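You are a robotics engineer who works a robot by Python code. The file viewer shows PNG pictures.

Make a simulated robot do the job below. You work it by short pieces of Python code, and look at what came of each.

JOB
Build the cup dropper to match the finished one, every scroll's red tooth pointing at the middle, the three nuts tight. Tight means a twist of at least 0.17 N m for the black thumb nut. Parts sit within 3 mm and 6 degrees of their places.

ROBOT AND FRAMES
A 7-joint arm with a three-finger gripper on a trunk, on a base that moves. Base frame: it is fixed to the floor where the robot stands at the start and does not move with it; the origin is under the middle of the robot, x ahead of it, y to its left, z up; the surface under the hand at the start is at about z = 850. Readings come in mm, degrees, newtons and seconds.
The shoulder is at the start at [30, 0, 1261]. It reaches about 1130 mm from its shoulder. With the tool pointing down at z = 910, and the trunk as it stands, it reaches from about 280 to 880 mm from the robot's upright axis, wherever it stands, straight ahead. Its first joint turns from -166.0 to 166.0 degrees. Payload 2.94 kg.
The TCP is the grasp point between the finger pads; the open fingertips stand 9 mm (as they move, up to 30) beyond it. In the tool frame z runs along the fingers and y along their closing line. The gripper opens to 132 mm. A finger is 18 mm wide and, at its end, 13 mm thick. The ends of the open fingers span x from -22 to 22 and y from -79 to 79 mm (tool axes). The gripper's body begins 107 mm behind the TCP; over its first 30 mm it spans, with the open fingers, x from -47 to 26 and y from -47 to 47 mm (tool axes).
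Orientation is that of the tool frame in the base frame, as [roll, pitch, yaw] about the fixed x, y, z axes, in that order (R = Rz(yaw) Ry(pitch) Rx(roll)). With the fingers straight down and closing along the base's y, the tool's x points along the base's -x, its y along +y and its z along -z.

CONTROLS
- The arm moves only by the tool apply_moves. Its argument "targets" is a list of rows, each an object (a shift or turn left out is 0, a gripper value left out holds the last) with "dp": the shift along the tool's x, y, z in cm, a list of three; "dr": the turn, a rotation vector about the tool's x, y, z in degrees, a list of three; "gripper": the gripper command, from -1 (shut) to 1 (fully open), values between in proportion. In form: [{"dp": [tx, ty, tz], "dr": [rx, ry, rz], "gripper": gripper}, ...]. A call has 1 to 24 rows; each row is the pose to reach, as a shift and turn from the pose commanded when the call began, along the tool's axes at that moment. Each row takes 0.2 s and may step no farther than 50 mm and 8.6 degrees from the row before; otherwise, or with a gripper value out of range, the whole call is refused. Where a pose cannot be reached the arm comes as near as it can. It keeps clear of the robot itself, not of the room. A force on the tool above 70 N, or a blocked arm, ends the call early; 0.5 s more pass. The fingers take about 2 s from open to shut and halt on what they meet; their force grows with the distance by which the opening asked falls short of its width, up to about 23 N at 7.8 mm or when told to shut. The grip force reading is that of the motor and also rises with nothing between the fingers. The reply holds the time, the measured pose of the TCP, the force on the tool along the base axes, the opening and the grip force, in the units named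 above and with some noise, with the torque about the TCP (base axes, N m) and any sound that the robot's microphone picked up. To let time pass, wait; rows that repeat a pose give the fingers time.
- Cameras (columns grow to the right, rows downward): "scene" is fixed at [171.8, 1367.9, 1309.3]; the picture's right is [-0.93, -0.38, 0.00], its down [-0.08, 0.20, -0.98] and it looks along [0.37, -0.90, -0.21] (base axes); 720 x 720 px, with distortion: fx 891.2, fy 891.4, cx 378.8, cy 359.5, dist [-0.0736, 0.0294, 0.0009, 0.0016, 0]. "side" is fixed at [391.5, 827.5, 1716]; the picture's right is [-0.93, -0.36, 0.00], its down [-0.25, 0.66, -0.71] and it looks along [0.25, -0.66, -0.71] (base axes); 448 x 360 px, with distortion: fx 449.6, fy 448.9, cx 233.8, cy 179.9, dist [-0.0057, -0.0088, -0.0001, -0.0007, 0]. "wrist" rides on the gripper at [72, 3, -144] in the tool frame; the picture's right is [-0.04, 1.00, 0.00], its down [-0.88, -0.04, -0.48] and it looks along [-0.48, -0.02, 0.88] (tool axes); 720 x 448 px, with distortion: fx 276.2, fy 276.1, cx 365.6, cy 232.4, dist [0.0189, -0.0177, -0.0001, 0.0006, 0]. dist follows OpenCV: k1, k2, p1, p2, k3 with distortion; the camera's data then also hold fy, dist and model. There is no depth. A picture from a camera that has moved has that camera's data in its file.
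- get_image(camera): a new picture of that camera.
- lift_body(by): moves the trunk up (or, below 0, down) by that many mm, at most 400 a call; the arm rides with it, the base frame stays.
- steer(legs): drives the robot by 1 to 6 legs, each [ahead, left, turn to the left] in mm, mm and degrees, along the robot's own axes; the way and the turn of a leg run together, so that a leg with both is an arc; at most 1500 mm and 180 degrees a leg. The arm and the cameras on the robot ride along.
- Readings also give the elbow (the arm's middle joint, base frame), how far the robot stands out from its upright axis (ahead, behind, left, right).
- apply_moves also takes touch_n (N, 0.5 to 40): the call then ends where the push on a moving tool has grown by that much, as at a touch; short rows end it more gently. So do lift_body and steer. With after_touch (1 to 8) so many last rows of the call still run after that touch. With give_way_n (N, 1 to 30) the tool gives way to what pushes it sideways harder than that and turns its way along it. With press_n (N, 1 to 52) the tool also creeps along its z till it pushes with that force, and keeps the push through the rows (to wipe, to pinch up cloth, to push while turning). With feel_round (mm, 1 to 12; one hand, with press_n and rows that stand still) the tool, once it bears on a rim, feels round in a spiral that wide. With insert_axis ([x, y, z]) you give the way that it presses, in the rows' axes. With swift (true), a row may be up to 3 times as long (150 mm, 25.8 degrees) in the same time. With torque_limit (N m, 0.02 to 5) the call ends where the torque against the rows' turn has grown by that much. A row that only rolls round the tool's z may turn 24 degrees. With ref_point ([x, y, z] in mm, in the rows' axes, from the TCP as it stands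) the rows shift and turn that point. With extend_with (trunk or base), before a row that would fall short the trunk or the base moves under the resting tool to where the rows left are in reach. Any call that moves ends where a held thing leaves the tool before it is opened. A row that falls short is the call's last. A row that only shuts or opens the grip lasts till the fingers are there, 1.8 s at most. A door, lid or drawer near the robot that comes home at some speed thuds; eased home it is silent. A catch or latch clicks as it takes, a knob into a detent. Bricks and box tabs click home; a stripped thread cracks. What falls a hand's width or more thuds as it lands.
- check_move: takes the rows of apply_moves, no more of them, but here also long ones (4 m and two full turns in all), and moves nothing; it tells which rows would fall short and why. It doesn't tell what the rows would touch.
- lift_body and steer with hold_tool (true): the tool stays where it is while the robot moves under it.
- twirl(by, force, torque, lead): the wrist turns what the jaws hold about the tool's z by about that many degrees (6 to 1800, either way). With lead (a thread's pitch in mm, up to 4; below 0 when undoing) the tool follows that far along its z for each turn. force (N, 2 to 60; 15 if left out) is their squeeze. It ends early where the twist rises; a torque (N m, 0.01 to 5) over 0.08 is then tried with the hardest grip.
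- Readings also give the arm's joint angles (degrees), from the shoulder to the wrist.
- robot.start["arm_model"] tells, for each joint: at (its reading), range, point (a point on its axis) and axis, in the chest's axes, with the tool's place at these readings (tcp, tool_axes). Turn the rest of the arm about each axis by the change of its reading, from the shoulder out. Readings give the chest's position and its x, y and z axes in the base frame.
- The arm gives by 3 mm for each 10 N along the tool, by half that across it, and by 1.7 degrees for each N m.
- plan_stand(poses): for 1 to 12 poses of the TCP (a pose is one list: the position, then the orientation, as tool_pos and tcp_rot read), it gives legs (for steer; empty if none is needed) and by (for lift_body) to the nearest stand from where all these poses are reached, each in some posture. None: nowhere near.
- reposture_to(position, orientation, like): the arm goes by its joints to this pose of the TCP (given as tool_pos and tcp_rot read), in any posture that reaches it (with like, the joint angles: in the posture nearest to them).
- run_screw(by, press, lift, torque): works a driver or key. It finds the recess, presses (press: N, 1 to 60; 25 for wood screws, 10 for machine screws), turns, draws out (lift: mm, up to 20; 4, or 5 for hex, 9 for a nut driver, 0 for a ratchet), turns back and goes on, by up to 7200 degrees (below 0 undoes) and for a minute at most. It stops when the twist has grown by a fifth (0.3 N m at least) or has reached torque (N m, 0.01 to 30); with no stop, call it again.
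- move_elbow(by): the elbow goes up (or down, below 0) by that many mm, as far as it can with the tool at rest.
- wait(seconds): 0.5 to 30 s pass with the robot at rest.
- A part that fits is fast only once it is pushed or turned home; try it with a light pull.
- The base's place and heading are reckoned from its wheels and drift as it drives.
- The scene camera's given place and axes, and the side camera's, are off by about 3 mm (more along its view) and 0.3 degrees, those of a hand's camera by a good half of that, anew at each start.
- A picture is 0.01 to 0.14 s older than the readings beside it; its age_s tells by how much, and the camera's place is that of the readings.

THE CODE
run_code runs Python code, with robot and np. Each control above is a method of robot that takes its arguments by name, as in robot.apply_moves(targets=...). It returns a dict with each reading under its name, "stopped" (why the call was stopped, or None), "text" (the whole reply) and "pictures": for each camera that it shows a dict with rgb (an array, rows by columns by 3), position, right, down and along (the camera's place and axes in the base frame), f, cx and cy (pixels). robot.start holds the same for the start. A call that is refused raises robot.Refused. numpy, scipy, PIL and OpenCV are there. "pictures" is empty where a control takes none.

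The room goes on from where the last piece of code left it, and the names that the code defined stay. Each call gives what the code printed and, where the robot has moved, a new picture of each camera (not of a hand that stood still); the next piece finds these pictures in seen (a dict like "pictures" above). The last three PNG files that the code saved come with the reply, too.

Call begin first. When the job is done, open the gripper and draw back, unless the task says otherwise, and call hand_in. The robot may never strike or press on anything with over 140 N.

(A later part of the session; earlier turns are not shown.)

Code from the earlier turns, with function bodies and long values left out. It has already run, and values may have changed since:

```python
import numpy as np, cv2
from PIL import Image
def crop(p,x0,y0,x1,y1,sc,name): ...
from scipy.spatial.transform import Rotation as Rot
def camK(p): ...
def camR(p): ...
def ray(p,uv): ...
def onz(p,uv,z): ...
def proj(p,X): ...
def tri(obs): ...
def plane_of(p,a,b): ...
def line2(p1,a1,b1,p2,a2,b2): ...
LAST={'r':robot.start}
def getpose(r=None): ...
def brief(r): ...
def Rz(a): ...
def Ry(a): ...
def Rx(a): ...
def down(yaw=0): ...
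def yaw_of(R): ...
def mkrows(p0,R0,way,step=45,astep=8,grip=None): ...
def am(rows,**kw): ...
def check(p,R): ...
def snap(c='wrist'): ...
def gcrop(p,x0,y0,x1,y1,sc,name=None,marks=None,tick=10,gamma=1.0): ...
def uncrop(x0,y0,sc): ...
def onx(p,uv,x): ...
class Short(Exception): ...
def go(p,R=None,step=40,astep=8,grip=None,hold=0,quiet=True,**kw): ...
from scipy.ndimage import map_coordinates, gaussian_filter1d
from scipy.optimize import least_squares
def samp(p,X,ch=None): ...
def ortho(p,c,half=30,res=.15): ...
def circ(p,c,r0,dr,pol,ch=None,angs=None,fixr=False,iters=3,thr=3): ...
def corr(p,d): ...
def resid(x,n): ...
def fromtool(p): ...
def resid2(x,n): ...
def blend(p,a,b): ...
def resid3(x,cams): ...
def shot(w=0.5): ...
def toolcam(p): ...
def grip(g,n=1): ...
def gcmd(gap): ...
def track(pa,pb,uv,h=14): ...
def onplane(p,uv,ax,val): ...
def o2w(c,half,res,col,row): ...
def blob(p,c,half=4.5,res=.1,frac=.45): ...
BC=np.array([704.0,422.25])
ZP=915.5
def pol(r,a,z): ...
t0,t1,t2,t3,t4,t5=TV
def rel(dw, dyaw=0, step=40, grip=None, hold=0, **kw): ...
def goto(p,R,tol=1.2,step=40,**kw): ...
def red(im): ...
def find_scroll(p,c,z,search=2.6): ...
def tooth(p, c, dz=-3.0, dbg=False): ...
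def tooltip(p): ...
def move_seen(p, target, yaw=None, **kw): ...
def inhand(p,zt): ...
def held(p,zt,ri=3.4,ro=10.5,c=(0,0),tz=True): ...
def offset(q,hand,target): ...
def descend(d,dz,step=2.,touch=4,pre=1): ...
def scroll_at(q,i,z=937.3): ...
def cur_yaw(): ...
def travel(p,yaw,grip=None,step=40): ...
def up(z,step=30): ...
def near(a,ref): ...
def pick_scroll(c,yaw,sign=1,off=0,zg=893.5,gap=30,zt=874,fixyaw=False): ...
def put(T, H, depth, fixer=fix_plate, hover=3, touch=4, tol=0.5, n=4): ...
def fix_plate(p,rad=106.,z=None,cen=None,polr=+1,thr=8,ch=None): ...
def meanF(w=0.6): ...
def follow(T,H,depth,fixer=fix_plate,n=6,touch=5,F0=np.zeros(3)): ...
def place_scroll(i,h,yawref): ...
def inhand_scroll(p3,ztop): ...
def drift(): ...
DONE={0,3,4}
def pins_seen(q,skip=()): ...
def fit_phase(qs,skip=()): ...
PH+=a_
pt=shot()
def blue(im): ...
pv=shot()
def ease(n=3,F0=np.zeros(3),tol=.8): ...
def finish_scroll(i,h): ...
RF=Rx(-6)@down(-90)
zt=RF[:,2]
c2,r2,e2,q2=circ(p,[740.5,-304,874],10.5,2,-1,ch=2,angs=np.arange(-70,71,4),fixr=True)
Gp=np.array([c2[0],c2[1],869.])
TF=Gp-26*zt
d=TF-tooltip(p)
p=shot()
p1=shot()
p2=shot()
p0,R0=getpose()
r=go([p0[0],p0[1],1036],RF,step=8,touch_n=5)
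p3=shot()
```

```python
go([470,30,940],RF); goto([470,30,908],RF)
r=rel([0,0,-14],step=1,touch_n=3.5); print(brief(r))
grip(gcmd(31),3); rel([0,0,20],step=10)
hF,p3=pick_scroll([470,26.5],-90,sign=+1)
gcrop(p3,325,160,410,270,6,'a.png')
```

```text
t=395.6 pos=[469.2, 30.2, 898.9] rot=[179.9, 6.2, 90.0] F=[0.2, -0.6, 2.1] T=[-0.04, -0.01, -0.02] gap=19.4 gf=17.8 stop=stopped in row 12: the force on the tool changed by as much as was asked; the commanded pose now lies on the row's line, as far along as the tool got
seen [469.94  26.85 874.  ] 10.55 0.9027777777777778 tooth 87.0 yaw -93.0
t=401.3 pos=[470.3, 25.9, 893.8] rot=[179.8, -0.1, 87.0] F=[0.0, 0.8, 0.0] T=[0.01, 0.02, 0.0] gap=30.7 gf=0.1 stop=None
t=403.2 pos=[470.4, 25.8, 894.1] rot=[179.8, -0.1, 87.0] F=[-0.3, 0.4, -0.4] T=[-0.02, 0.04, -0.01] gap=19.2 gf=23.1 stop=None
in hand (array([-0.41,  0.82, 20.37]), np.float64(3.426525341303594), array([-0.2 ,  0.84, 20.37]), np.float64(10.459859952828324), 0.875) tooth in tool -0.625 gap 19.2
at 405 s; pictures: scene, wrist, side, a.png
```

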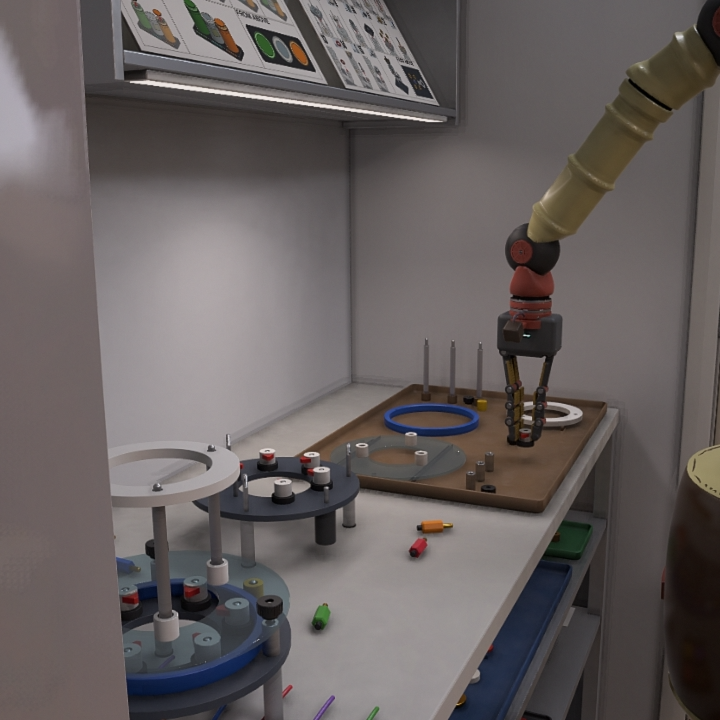

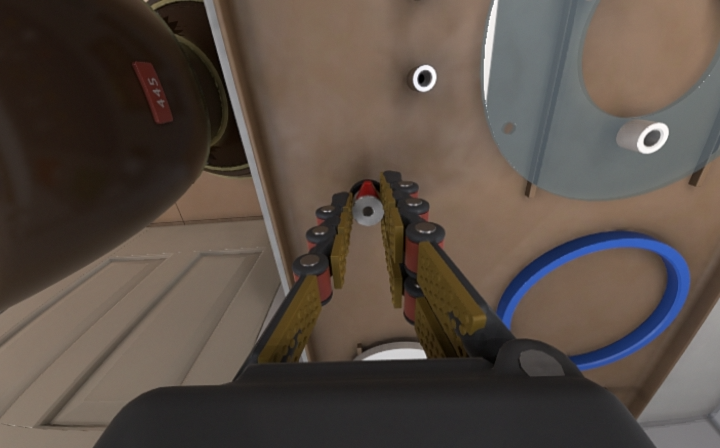

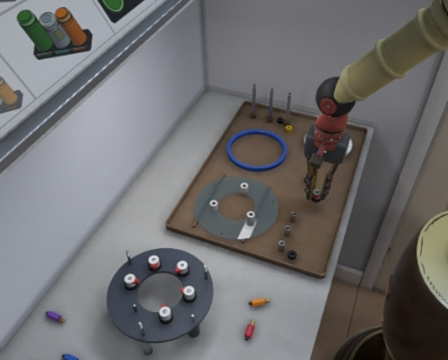

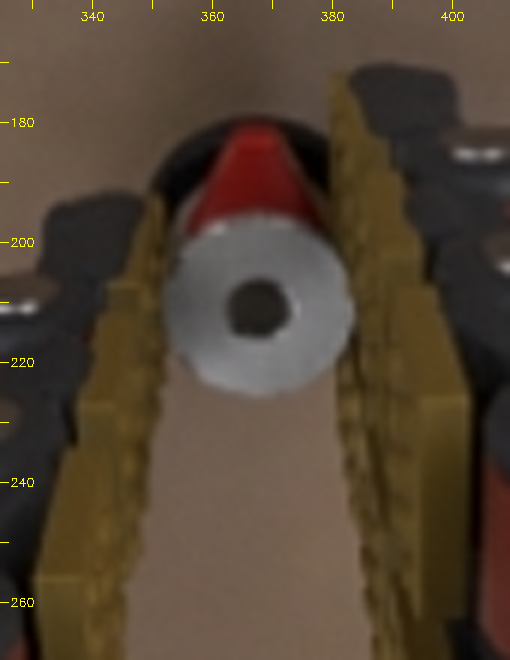

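```python
def put(T,H,depth,fixer=fix_plate,hover=3,touch=4,tol=.5,n=4,g=.6):
    for it in range(n):
        p=shot(); q=fixer(p); d=offset(q,H,T); print('  off',d,q['fit'])
        assert np.abs(d[:2]).max()<6 and np.abs(q['fit'][0]).max()<6
        if abs(d[2]+hover)<2 and (np.hypot(d[0],d[1])<tol+.2*it): break
        k=1 if np.hypot(d[0],d[1])>2 else g
        rel([d[0]*k,d[1]*k,d[2]+hover],step=10)
    r=descend(d*g,-d[2]+min(depth,9),step=1.0,touch=touch)
    p=shot(); q=fixer(p); d=offset(q,H,T); print('  in',d,brief(LAST['r']),r['stopped'])
    if r['stopped'] and d[2]<4: return False,d,q
    if depth>9:
        F=np.array(LAST['r']['wrist_force']); c=np.clip(F[:2]*.15,-.5,.5)
        r=descend(c,depth-d[2]+3,step=max(1.0,(depth-d[2]+3)/21),touch=5,pre=0)
        p=shot(); q=fixer(p); d=offset(q,H,T); print('  down',d,brief(LAST['r']),r['stopped'])
    return True,d,q
q=place_scroll(1,hF,68); DONE.add(1)
def survey(yaws=(0,),z=1010):
    qs=[]
    for y in yaws:
        c=np.r_[BC,z]+Rz(y)@np.array([35,0,0])
        travel(c,y,grip=1); p=shot(); q=fix_plate(p); qs.append(q)
        print('yaw',y,q['fit'],[round(float(np.nanmedian(scroll_at(q,i,937.8)[3])),1) for i in range(6)])
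    return qs
up(1010); qs=survey((70,-20)); fit_phase(qs)
Image.fromarray(ortho(qs[-1],[BC[0],BC[1],937.3],110,.22)).save('a.png')
```

```text
yaw 66.94494741523393
  off [ 1.15 -1.78 -7.29] (array([ 0.78,  0.61, -0.07]), 0.1, 0.81)
  off [ 0.15 -0.95 -3.17] (array([0.13, 1.07, 0.74]), 0.05, 0.78)
  off [ 0.25 -0.37 -3.06] (array([-0.03,  0.73, -0.54]), 0.06, 0.78)
  in [0.14 0.46 0.47] t=420.5 pos=[727.9, 478.5, 979.3] rot=[-179.8, 0.2, -112.9] F=[0.5, 1.8, 0.0] T=[0.09, -0.06, 0.0] gap=19.2 gf=22.7 stop=None stopped in row 10: the force on the tool changed by as much as was asked; the commanded pose now lies on the row's line, as far along as the tool got
  F [1.  1.7 0.4] off [0.23 0.58 0.31]
  F [-1.2  1.2  0.1] off [-0.35  0.21 20.85]
t=430.7 pos=[728.8, 478.3, 956.8] rot=[-179.9, 0.1, -113.0] F=[0.5, 3.4, -0.3] T=[0.06, -0.02, 0.01] gap=19.2 gf=22.7 stop=stopped in row 9: the force on the tool changed by as much as was asked; the commanded pose now lies on the row's line, as far along as the tool got
  eased [ 0.1  0.  -0.4]
  before release (array([0.55, 0.69, 0.  ]), np.float64(10.6), 0.82, array([-1.07, -1.32, -1.32, -1.32]))
result (array([0.37, 0.26, 0.  ]), np.float64(10.71), 0.96, array([-1.07, -1.07, -1.57, -1.57]))
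yaw 70 (array([-0.23, -0.56, -0.26]), 0.1, 0.98) [2.1, -1.7, 1.8, -3.3, -2.3, -2.1]
yaw -20 (array([-0.09,  0.15, -0.34]), 0.1, 0.96) [-0.2, -3.3, 3.9, -3.1, -1.4, -1.7]
  pins shift [ 0.01 -0.14] turn -0.05 n 12 rms 0.27
at 442 s; pictures: scene, wrist, side, a.png
```

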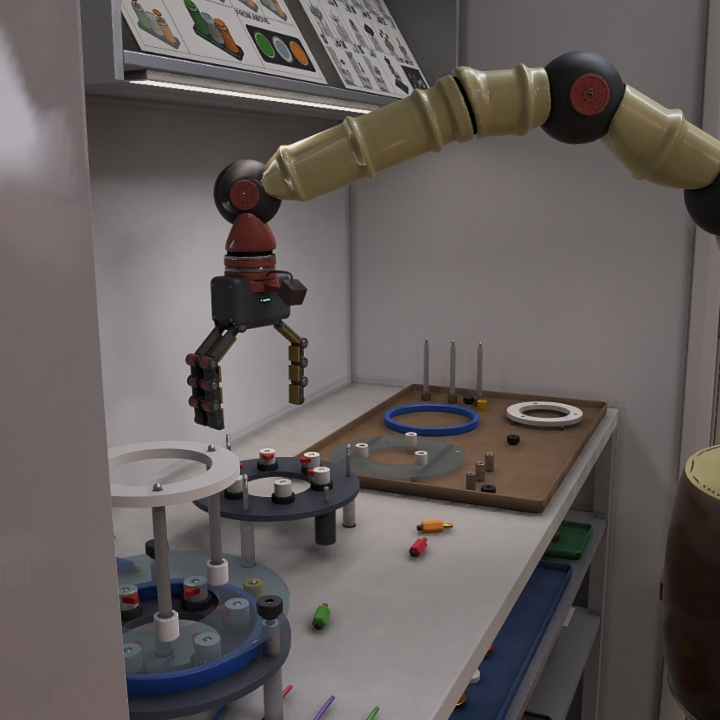

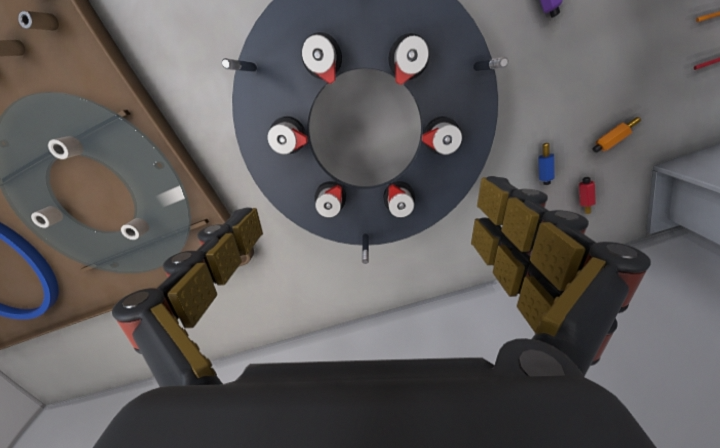

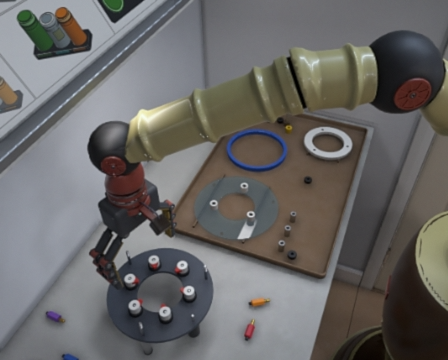

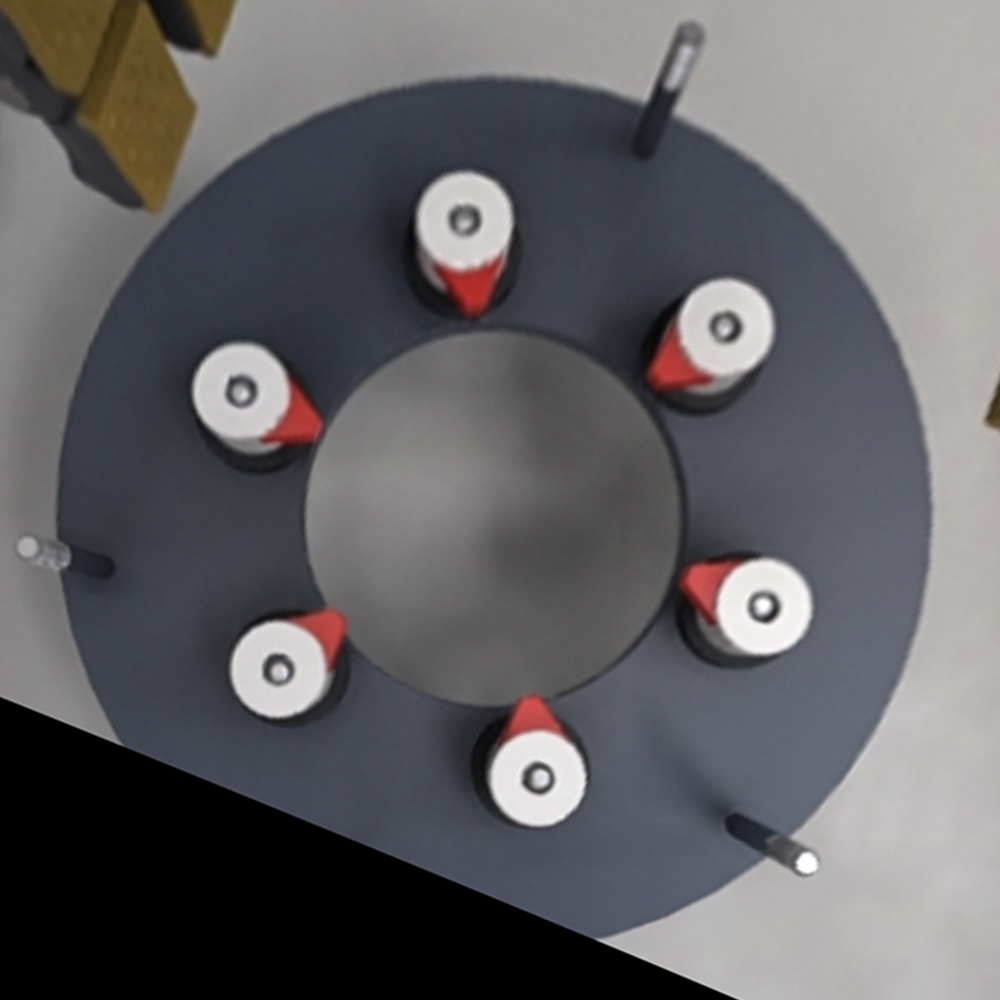

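```python
PH-=.03; DP=np.array([-.1,-.15,0])
travel([690,-110,1010],0,grip=1); ra=shot()
travel([690,-150,1000],-90); rb=shot()
def top_edges(p,c,z,ro,ri,chan=2):
    a=np.arange(0,360,2.); n=np.c_[np.cos(np.radians(a)),np.sin(np.radians(a))]; out=[]
    for rad,po in ((ro,-1),(ri,+1)):
        X=np.c_[c[0]+rad*n[:,0],c[1]+rad*n[:,1],np.full(len(a),z)]; uv=proj(p,X)
        ok=(uv[:,0]>6)&(uv[:,0]<714)&(uv[:,1]>6)&(uv[:,1]<350)
        cc,r_,e,qq=circ(p,[c[0],c[1],z],rad,3.5,po,angs=a[ok],ch=chan,thr=8); out.append(np.r_[cc[:2],r_,qq])
    return np.concatenate(out)
for z in (862,865,868):
    print(z); print(np.array([top_edges(p,[660,-124],z,84,76) for p in (ra,rb,t2,t3,pv,pt)]))
Image.fromarray(np.hstack([ortho(p,[660,-124,865],95,.3) for p in (ra,rb)])).save('a.png')
# wheels' radius
q=qs[-1]
for i in (2,3):
    c=pol(62,PH+60*i,ZP+8); print(circ(q,c,13,1.5,+1,angs=PH+60*i+np.arange(-80,81,4),thr=2))
gcrop(q,260,20,470,230,5,'b.png',gamma=.6,marks=[proj(q,np.array([pol(62,PH+60*i,ZP+8)+13*np.array([np.cos(a),np.sin(a),0]) for a in np.linspace(0,6.28,24)])) for i in range(6)])
```

```text
862
[[ 676.8  -119.26   86.33    0.96  676.5  -119.22   76.74    0.96]
 [ 674.49 -120.33   86.05    0.98  674.11 -120.13   76.54    0.89]
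 [ 676.19 -119.08   86.46    0.96  672.7  -119.83   76.33    0.3 ]
 [ 675.3  -119.1    86.58    0.94  675.04 -119.6    76.94    0.79]
 [ 675.31 -120.65   86.28    0.84  674.92 -120.49   76.8     0.7 ]
 [ 664.55 -126.78   82.7     0.11  674.9  -120.14   77.05    0.83]]
865
[[ 676.18 -119.11   85.44    0.96  675.19 -119.18   75.79    0.81]
 [ 674.65 -119.89   85.14    0.98  674.28 -119.72   75.82    0.83]
 [ 675.19 -118.81   85.42    0.92  672.9  -119.42   75.99    0.61]
 [ 674.74 -119.77   85.73    0.94  673.75 -120.63   76.43    0.88]
 [ 664.82 -124.44   82.74    0.08  674.8  -119.97   76.04    0.68]
 [ 664.13 -126.24   81.68    0.07  672.24 -119.72   75.45    0.37]]
868
[[ 675.55 -118.96   84.54    0.96  674.87 -119.07   75.18    0.86]
 [ 674.82 -119.46   84.22    0.98  674.83 -119.21   74.86    0.98]
 [ 674.11 -118.52   84.33    0.94  673.54 -118.5    74.89    0.96]
 [ 674.19 -120.43   84.88    0.94  672.74 -121.22   75.73    0.8 ]
 [ 664.27 -123.79   82.45    0.07  674.75 -119.48   75.28    0.69]
 [ 663.77 -123.6    79.69    0.08  667.77 -118.92   74.8     0.11]]
(array([667.11, 471.43, 923.5 ]), np.float64(14.134336480142162), 0.24174389491427561, 0.8536585365853658)
(array([642.75, 413.61, 923.5 ]), np.float64(14.123786538728954), 0.1918026080716082, 0.9512195121951219)
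at 450 s; pictures: scene, wrist, side, a.png, b.png
```

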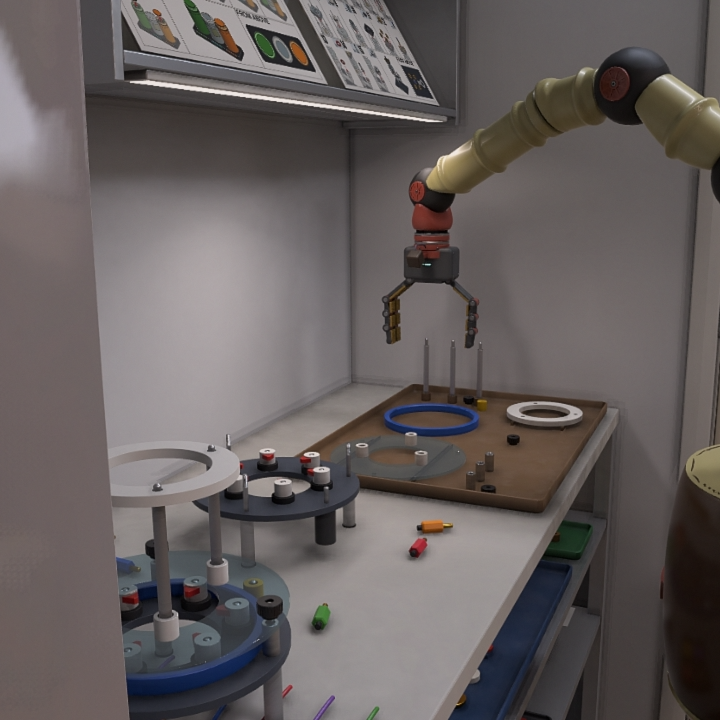

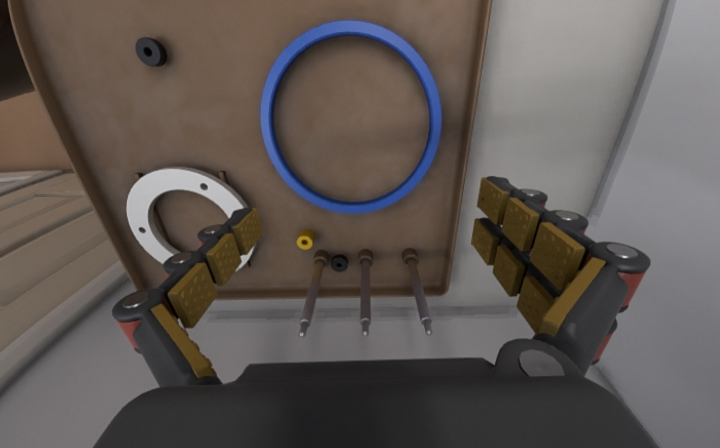

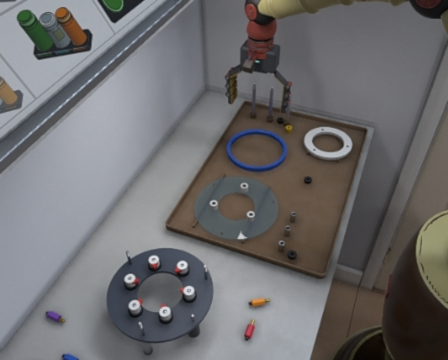

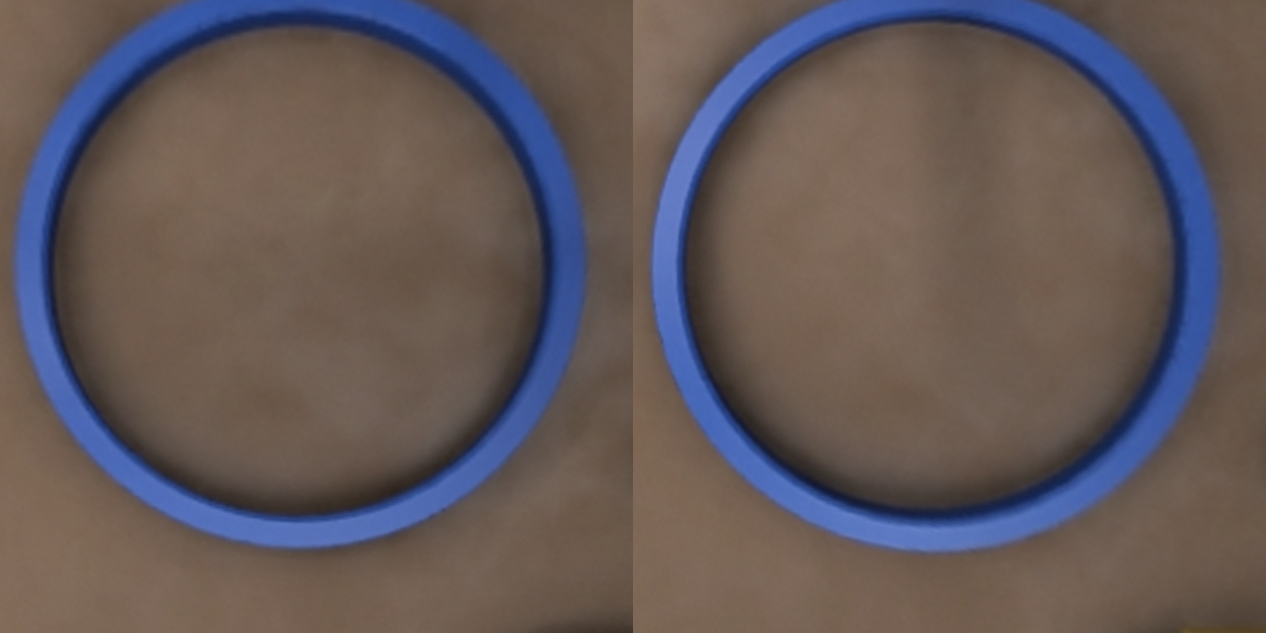

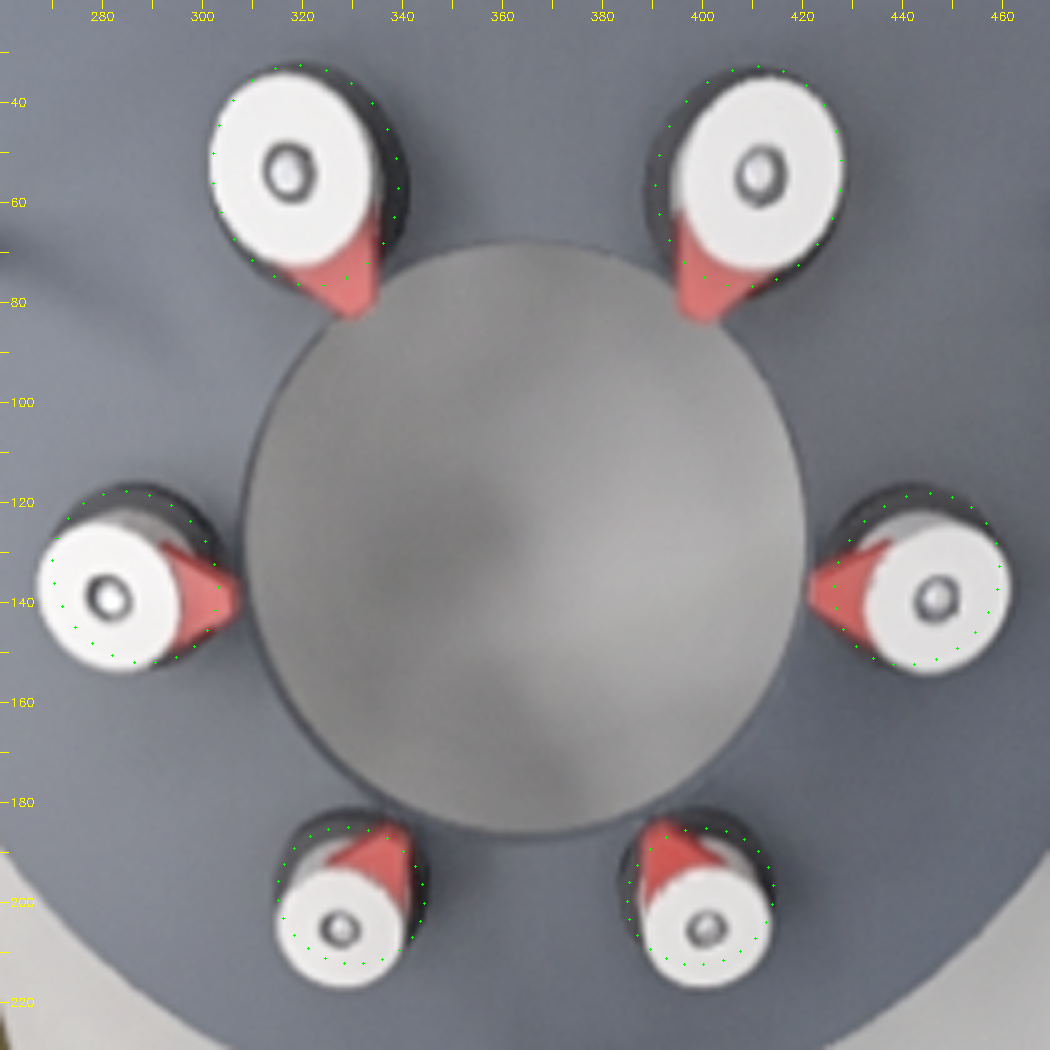

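```python
RC=np.array([675.,-119.4])
travel([RC[0],RC[1]+81.2,960],0,grip=gcmd(22))
goto([RC[0],RC[1]+81.2,903],down(0))
p=shot(); e=top_edges(p,RC,863.3,86,76.6); print(e,tooltip(p))
r=move_seen(p,[e[0],e[1]+81.2,884.2],step=3,touch_n=5); print(brief(r))
p1=shot(); print(top_edges(p1,RC,863.3,86,76.6),tooltip(p1))
r=grip(-1,3); print(brief(r))
p2=shot(); print(top_edges(p2,RC,863.3,86,76.6),tooltip(p2),brief(LAST['r']))
rel([0,0,30],step=6); p3=shot(1.0); print(brief(LAST['r']))
Image.fromarray(np.vstack([gcrop(q,60,10,460,330,2.2) for q in (p2,p3)])).save('a.png')
```

```text
[ 675.66 -119.37   85.99    0.87  675.03 -118.79   76.13    0.67] [676.16 -38.34 904.07]
t=457.0 pos=[673.1, -38.2, 883.1] rot=[179.5, 0.0, 179.9] F=[-0.4, 0.7, -0.6] T=[0.02, 0.02, -0.02] gap=22.5 gf=0.0 stop=None
[ 675.42 -119.17   85.79    0.88  674.65 -118.56   75.8     0.71] [672.87 -38.19 883.63]
t=459.1 pos=[673.9, -38.7, 886.1] rot=[179.5, -0.1, 179.9] F=[0.7, -0.1, 0.3] T=[-0.01, 0.0, 0.02] gap=9.4 gf=23.3 stop=None
[ 672.15 -120.07   86.6     0.82  671.42 -119.29   76.68    0.64] [673.17 -38.8  885.53] t=459.6 pos=[673.9, -38.7, 886.1] rot=[179.5, -0.1, 179.9] F=[-0.1, 0.4, -0.1] T=[-0.02, -0.01, 0.01] gap=9.4 gf=23.1 stop=None
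t=462.1 pos=[672.2, -39.1, 915.1] rot=[179.4, -0.1, 179.9] F=[-0.4, 0.0, -1.0] T=[0.05, 0.01, 0.0] gap=9.4 gf=22.7 stop=None
at 462 s; pictures: scene, wrist, side, a.png
```

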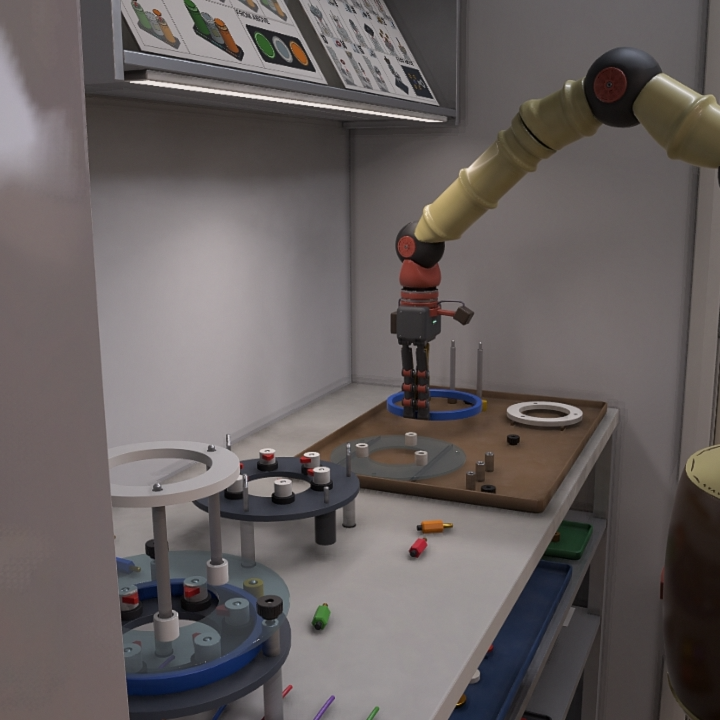

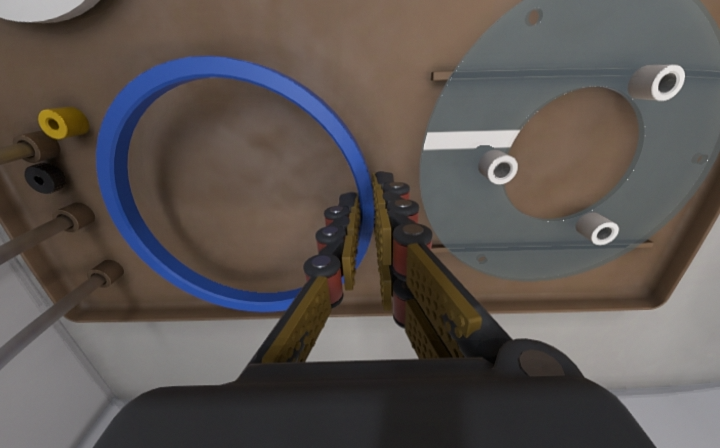

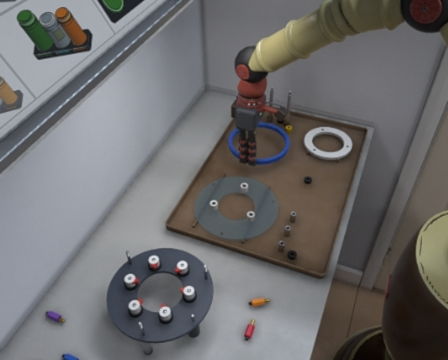

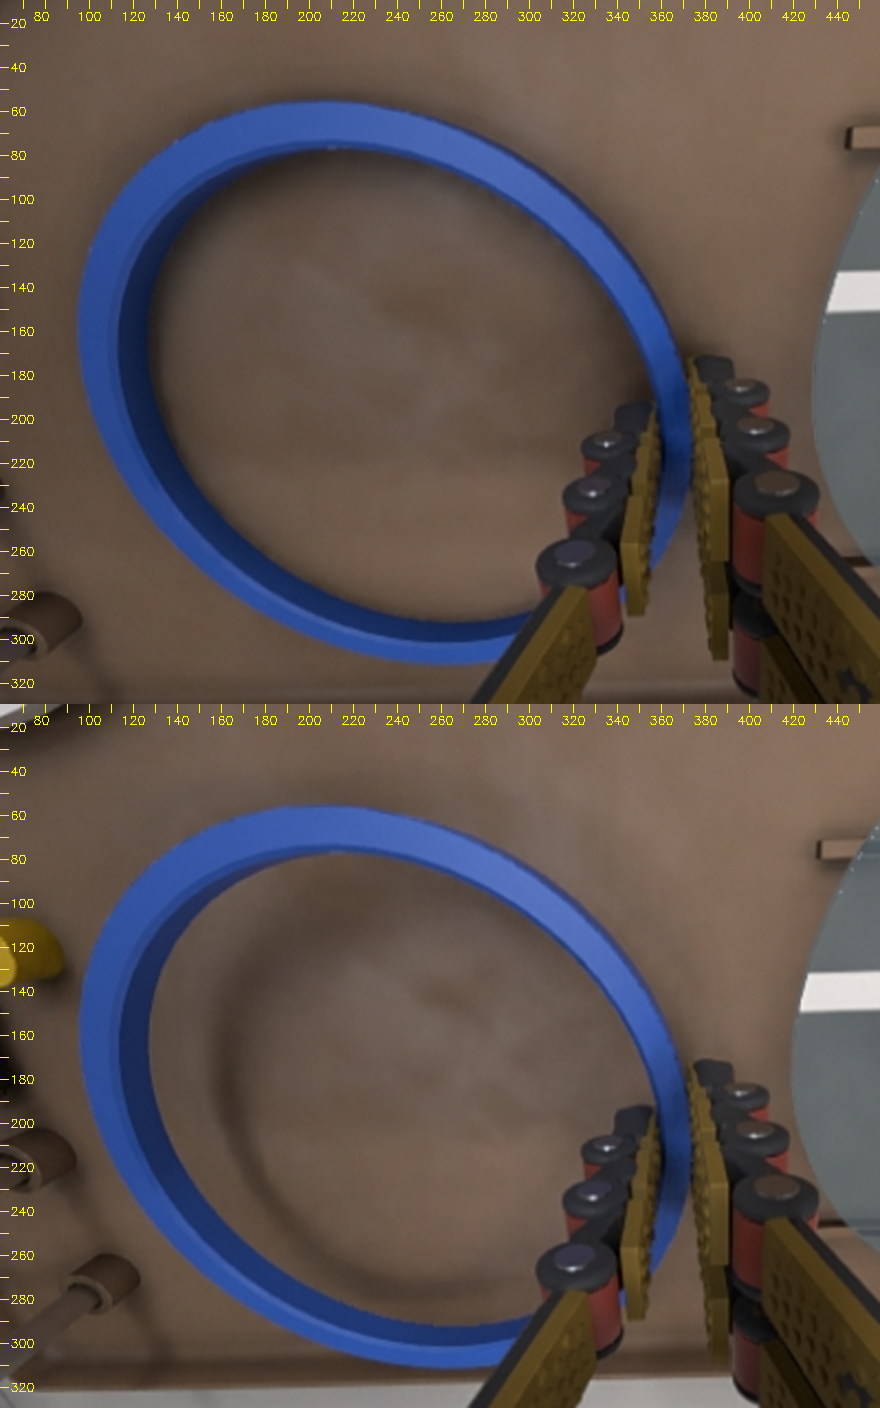

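```python
def edge_px(p,c,rad,dr,pol_,ch=None,angs=None,thr=6,R=np.eye(3),silh=0):
    a=np.radians(np.arange(0,360,2.) if angs is None else np.array(angs)); c=np.array(c,float)
    n=np.c_[np.cos(a),np.sin(a),0*a]@R.T
    X0=c+rad*n; uv=proj(p,X0); ok=(uv[:,0]>6)&(uv[:,0]<714)&(uv[:,1]>6)&(uv[:,1]<350)
    if silh: ok&=silh*((np.array(p['position'])-X0)*n).sum(1)<0
    n=n[ok]; rr=np.arange(rad-dr,rad+dr,.05)
    X=c+n[:,None,:]*rr[None,:,None]
    g=gaussian_filter1d(samp(p,X,ch),5,axis=1,order=1,mode='nearest')/.05
    g=np.abs(g) if pol_==0 else g*pol_
    k=g.argmax(1); w=g.max(1); good=(w>thr)&(k>0)&(k<len(rr)-1)
    return proj(p,X[np.arange(len(k)),k][good])
def circle_res(p,uv,c,R,rad):
    d=ray(p,uv); o=np.array(p['position']); nrm=R[:,2]
    X=o+d*(((c-o)@nrm)/(d@nrm))[:,None]
    return np.linalg.norm(X-c,axis=1)-rad
def fit3(p,c,rad,pol_,ch,silh=1,dr=3,thr=6,R=np.eye(3),tilt=True):
    c=np.array(c,float); R0=R.copy(); x=np.r_[c,0,0]
    mk=lambda x:Rot.from_rotvec(np.radians([x[3],x[4],0])).as_matrix()@R0
    for it in range(3):
        uv=edge_px(p,x[:3],rad,dr if it==0 else 1.2,pol_,ch,R=mk(x),silh=silh,thr=thr)
        s=least_squares(lambda x:np.r_[circle_res(p,uv,x[:3],mk(x),rad),x[3:]*(.05 if tilt else 100)],x,loss='cauchy',f_scale=.2); x=s.x
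    return x,len(uv),float(np.median(np.abs(s.fun)))
for p in (ra,rb,t2): print('tray',fit3(p,[675,-119.4,863.3],86,-1,blue))
print('p1',fit3(toolcam(p1),[-2.5,-81,20],86,-1,blue),tooltip(p1))
for p in (p2,p3):
    print(fit3(toolcam(p),[0,-81,22],86,-1,blue),fit3(toolcam(p),[0,-81,22],86,-1,2,silh=0))
```

```text
tray (array([ 676.3 , -119.14,  863.89,   -0.14,    0.04]), 180, 0.05092857867025913)
tray (array([ 674.75, -120.13,  862.84,    0.04,    0.46]), 180, 0.05074659922911451)
tray (array([ 675.43, -118.96,  863.63,    0.01,   -0.02]), 167, 0.05052269051935809)
p1 (array([ -2.62, -81.32,  20.34,   0.43,  -0.06]), 128, 0.05080225363731472) [672.87 -38.19 883.63]
(array([  1.61, -80.76,  20.56,   0.47,  -0.12]), 124, 0.049974139570203135) (array([  1.43, -80.8 ,  20.44,   0.52,  -0.04]), 162, 0.0962026275332093)
(array([  1.54, -80.89,  20.78,   0.16,  -0.16]), 124, 0.051385716869440046) (array([  1.39, -81.17,  20.95,   0.28,  -0.14]), 164, 0.10058111622743127)
at 462 s; pictures: none, as the robot has not moved
```

```python
ZS=937.8
def shifted(p,t):
    q=dict(p); q['position']=np.array(p['position'])+t; return q
def fix_all(p,zs=None,rim=True):
    zs=ZS if zs is None else zs
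    x=np.zeros(4); I=np.eye(3)
    for it in range(3):
        q=shifted(p,x[:3]); dr=(3,1.5,1.0)[it]
        E=[]
        if rim: E.append((edge_px(q,np.r_[BC,ZP],106,dr,+1,0,silh=1,thr=8),None))
        for i in range(6):
            c=pol(62,PH+x[3]+60*i,zs)+DP
            E.append((edge_px(q,c,10.5,dr,-1,0,angs=np.arange(0,360,8),thr=10),i))
        E=[(uv,i) for uv,i in E if len(uv)>5]
        def f(x):
            q=shifted(p,x[:3]); out=[x[:3]*.03,x[3:]*.1]
            for uv,i in E:
                out.append(circle_res(q,uv,np.r_[BC,ZP],I,106) if i is None else circle_res(q,uv,pol(62,PH+x[3]+60*i,zs)+DP,I,10.52))
            return np.concatenate(out)
        s=least_squares(f,x,loss='cauchy',f_scale=.25); x=s.x
    q=shifted(p,x[:3]); q['fit']=(x[:3],round(x[3],2),int((np.abs(s.fun)<.4).sum()),len(s.fun)); q['dph']=x[3]
    return q
for q in qs: print(fix_all(q)['fit'])
HR=[1.5,-80.9,30.8]
up(1010,step=15); th=PH+30; yawR=th-90+1.06
TR=np.r_[BC,0]+DP-down(yawR)@np.array([HR[0],HR[1],0])
travel([720,300,1010],yawR,step=25); go([TR[0],TR[1],1010],down(yawR),step=25)
goto([TR[0],TR[1],976],down(yawR),step=10)
p=shot(); q=fix_all(p); print(q['fit'],fix_plate(p)['fit'],offset(q,HR,np.r_[BC,ZP+8]+DP),brief(LAST['r']))
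print(fit3(toolcam(p),[1.5,-81,21],86,-1,blue))
gcrop(q,60,10,460,330,3,'a.png',marks=[proj(q,np.array([pol(106,a,ZP) for a in range(0,360,4)]))]+[proj(q,pol(62,PH+60*i,ZS)) for i in range(6)])
```

```text
(array([-0.04, -0.23,  0.16]), np.float64(0.01), 401, 413)
(array([-0.21,  0.19,  0.22]), np.float64(-0.05), 382, 412)
(array([-0.35,  0.73,  0.02]), np.float64(0.01), 248, 335) (array([-0.54, -0.23,  0.37]), 0.1, 0.54) [  0.49   0.2  -21.51] t=473.8 pos=[768.0, 470.2, 975.0] rot=[-179.7, 0.1, 128.7] F=[0.2, 0.3, -0.7] T=[0.07, -0.07, -0.01] gap=8.9 gf=23.0 stop=None
(array([  0.71, -80.88,  27.27,  -0.49,  -2.11]), 56, 0.12506530989592335)
at 474 s; pictures: scene, wrist, side, a.png
```

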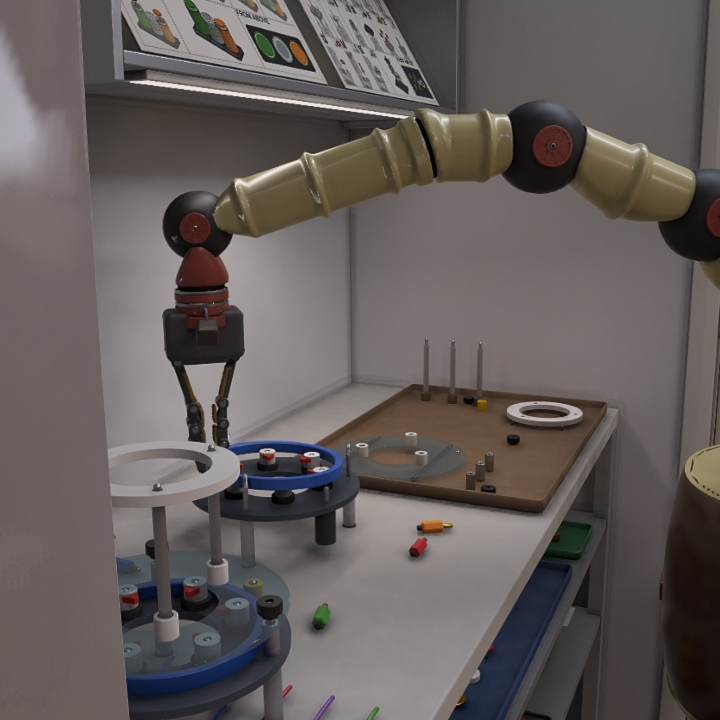

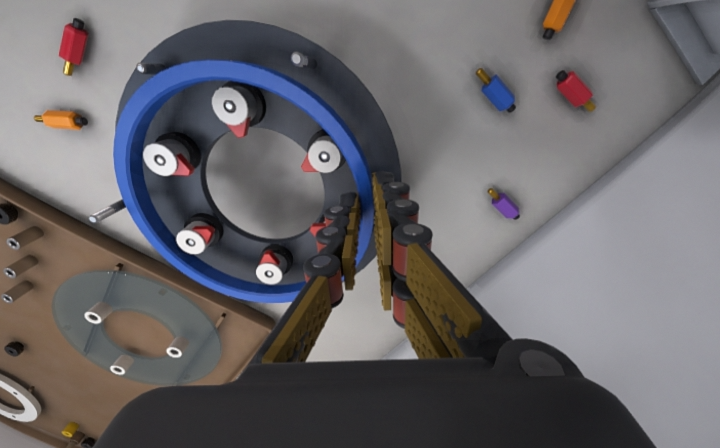

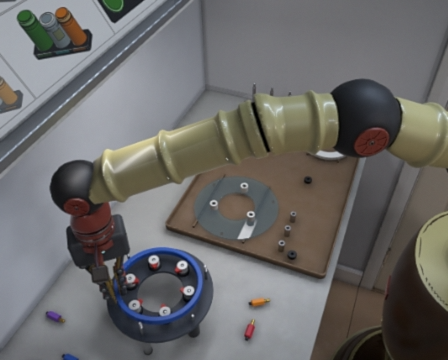

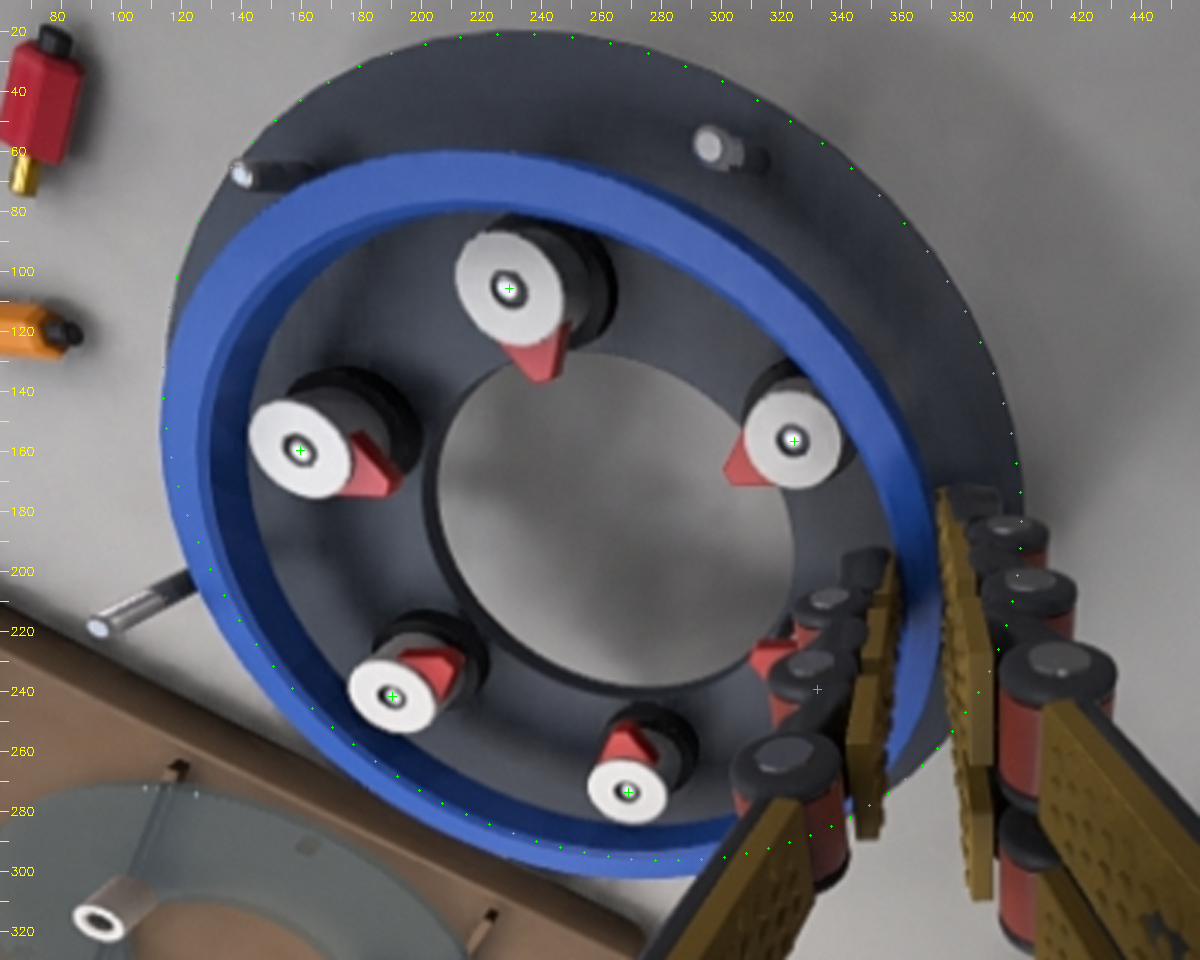

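```python
def ring_in_hand(p,x0):
    tc=toolcam(p); best=None
    for a in (x0[3]-2,x0[3],x0[3]+2):
        R=Rot.from_rotvec(np.radians([a,x0[4],0])).as_matrix()
        c=np.array([x0[0],0,21.5])+R@np.array([0,-81,0])
        x,n,e=fit3(tc,c,86,-1,blue,dr=4,R=R)
        Rr=Rot.from_rotvec(np.radians([x[3],x[4],0])).as_matrix()@R
        if best is None or n>best[2]: best=(x[:3],Rr,n,e)
    c,Rr,n,e=best; rv=Rot.from_matrix(Rr).as_rotvec(degrees=True)
    print('  ring',c,rv,n,round(e,2)); return c,Rr,np.r_[c,rv[:2]]
c,Rr,xr=ring_in_hand(p,[1.5,-81,27,-4.5,0])
tc=toolcam(p); a=np.radians(np.arange(0,360,4))
gcrop(p,60,10,460,330,3,'a.png',marks=[proj(tc,c+86*np.c_[np.cos(a),np.sin(a),0*a]@Rr.T),proj(tc,c+np.c_[76.6*np.cos(a),76.6*np.sin(a),8.5+0*a]@Rr.T)])
pp=shot(3.0); ring_in_hand(pp,xr); print(brief(LAST['r']))
```

```text
ring [  0.76 -80.61  29.76] [-2.66  0.65  0.01] 120 0.14
  ring [  0.69 -80.63  29.81] [-2.7   0.77  0.  ] 122 0.14
t=476.8 pos=[768.0, 470.2, 975.0] rot=[-179.7, 0.1, 128.7] F=[-0.3, 0.6, -1.3] T=[0.07, -0.04, -0.01] gap=8.9 gf=22.7 stop=None
at 477 s; pictures: scene, wrist, side, a.png
```

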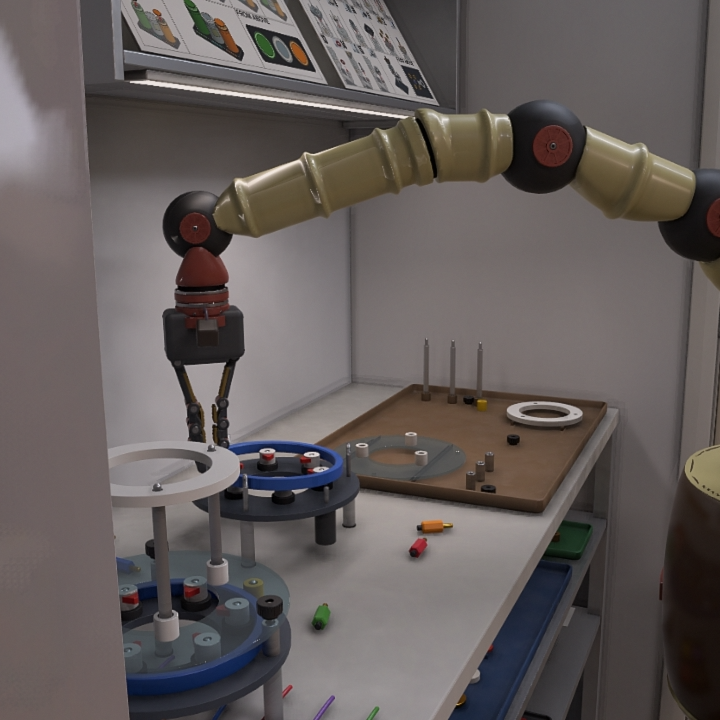

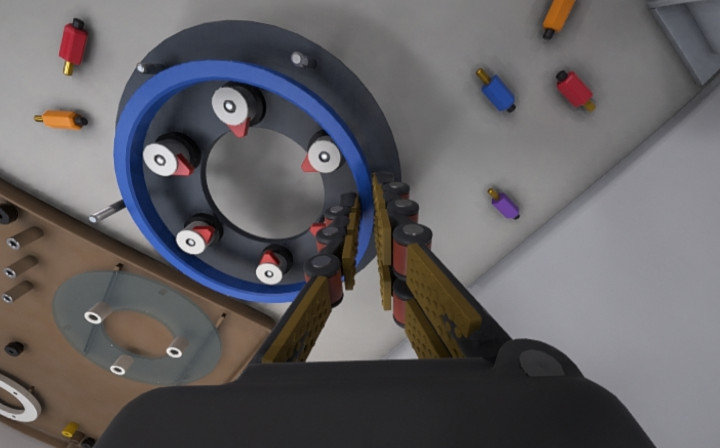

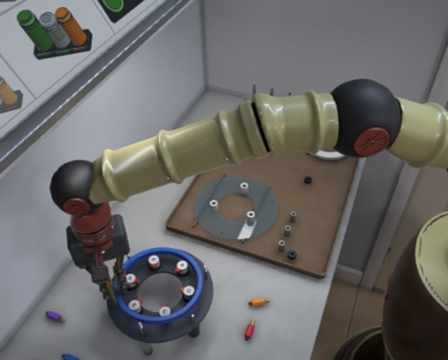

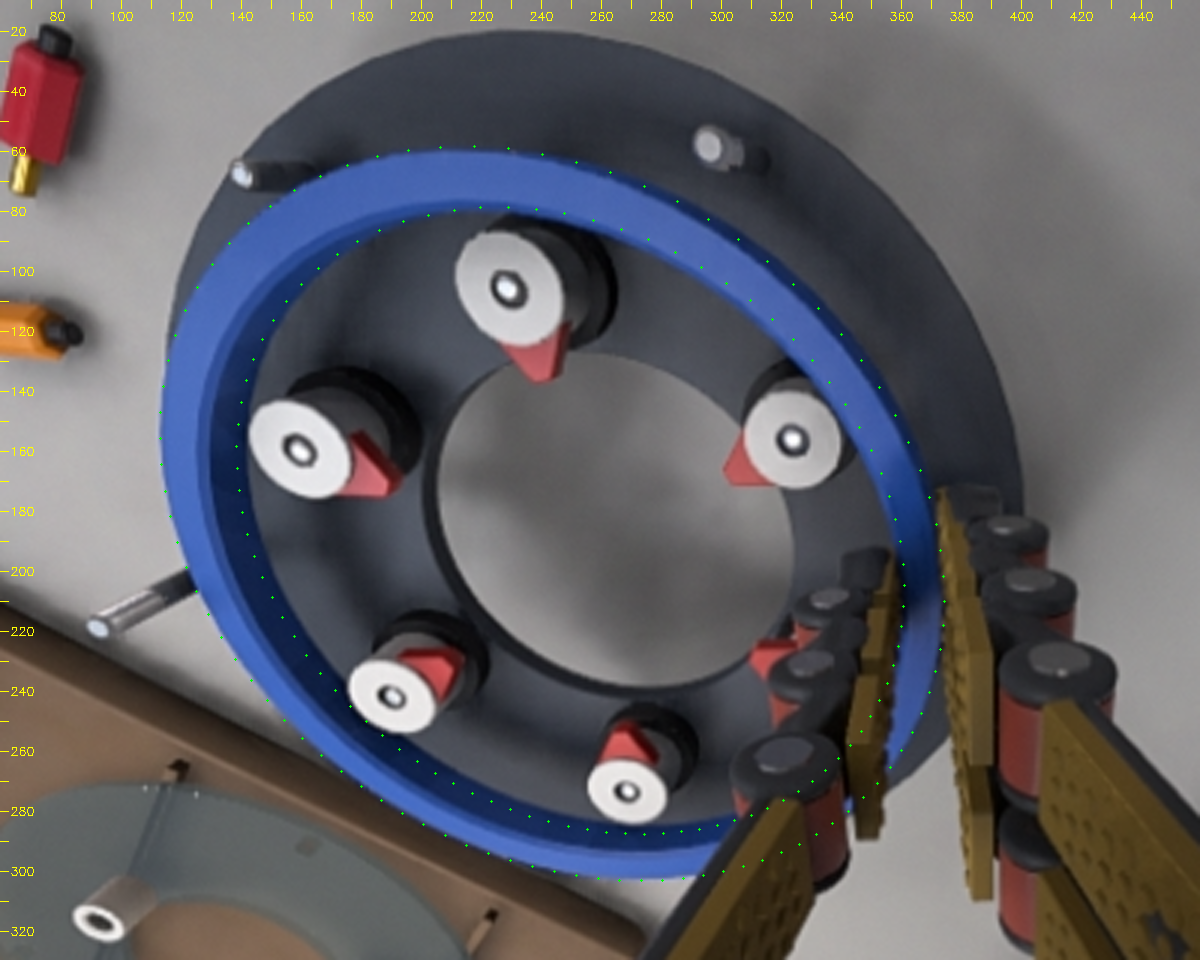

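```python
def ring_contour(p):
    b=blue(p['rgb'].astype(float)); b4=cv2.resize(b,None,fx=4,fy=4,interpolation=cv2.INTER_CUBIC)
    m=(b4>42).astype(np.uint8)
    n,lab,st,ce=cv2.connectedComponentsWithStats(m); k=1+np.argmax(st[1:,4])
    ys,xs=np.nonzero(lab==k); hull=cv2.convexHull(np.c_[xs,ys].astype(np.int32))[:,0]
    return (hull+.5)/4-.5
def ring_fit(p,cam=None,x0=(1,-81,25,-3,0)):
    tc=cam or toolcam(p); uv=ring_contour(p); uv=uv[uv[:,0]<300] if cam is None else uv
    mk=lambda x:Rot.from_rotvec(np.radians([x[3],x[4],0])).as_matrix()
    s=least_squares(lambda x:circle_res(tc,uv,x[:3],mk(x),86),np.array(x0,float),loss='soft_l1',f_scale=.3); x=s.x
    x2,n,e=fit3(tc,x[:3],86,-1,blue,dr=1.5,R=mk(x)); R=mk(x2)@mk(x)
    print('  hull',x,len(uv),'edge',x2[:3],Rot.from_matrix(R).as_rotvec(degrees=True)[:2],n,round(e,2))
    return x2[:3],R
ring_fit(p3); c,Rr=ring_fit(pp)
print('grip end',c+Rr@np.array([0,81,0]))
gcrop(pp,60,10,460,330,3,'a.png',marks=[proj(tc,c+86*np.c_[np.cos(a),np.sin(a),0*a]@Rr.T),proj(tc,c+np.c_[76.6*np.cos(a),76.6*np.sin(a),8.5+0*a]@Rr.T)])
```

```text
hull [  1.62 -80.39  20.61   0.32  -0.14] 101 edge [  1.54 -80.9   20.78] [ 0.15 -0.16] 124 0.05
  hull [  0.88 -79.71  28.96  -2.69   1.25] 98 edge [  0.43 -80.91  29.48] [-3.38  1.32] 119 0.1
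grip end [ 0.38 -0.05 24.7 ]
at 477 s; pictures: a.png
```

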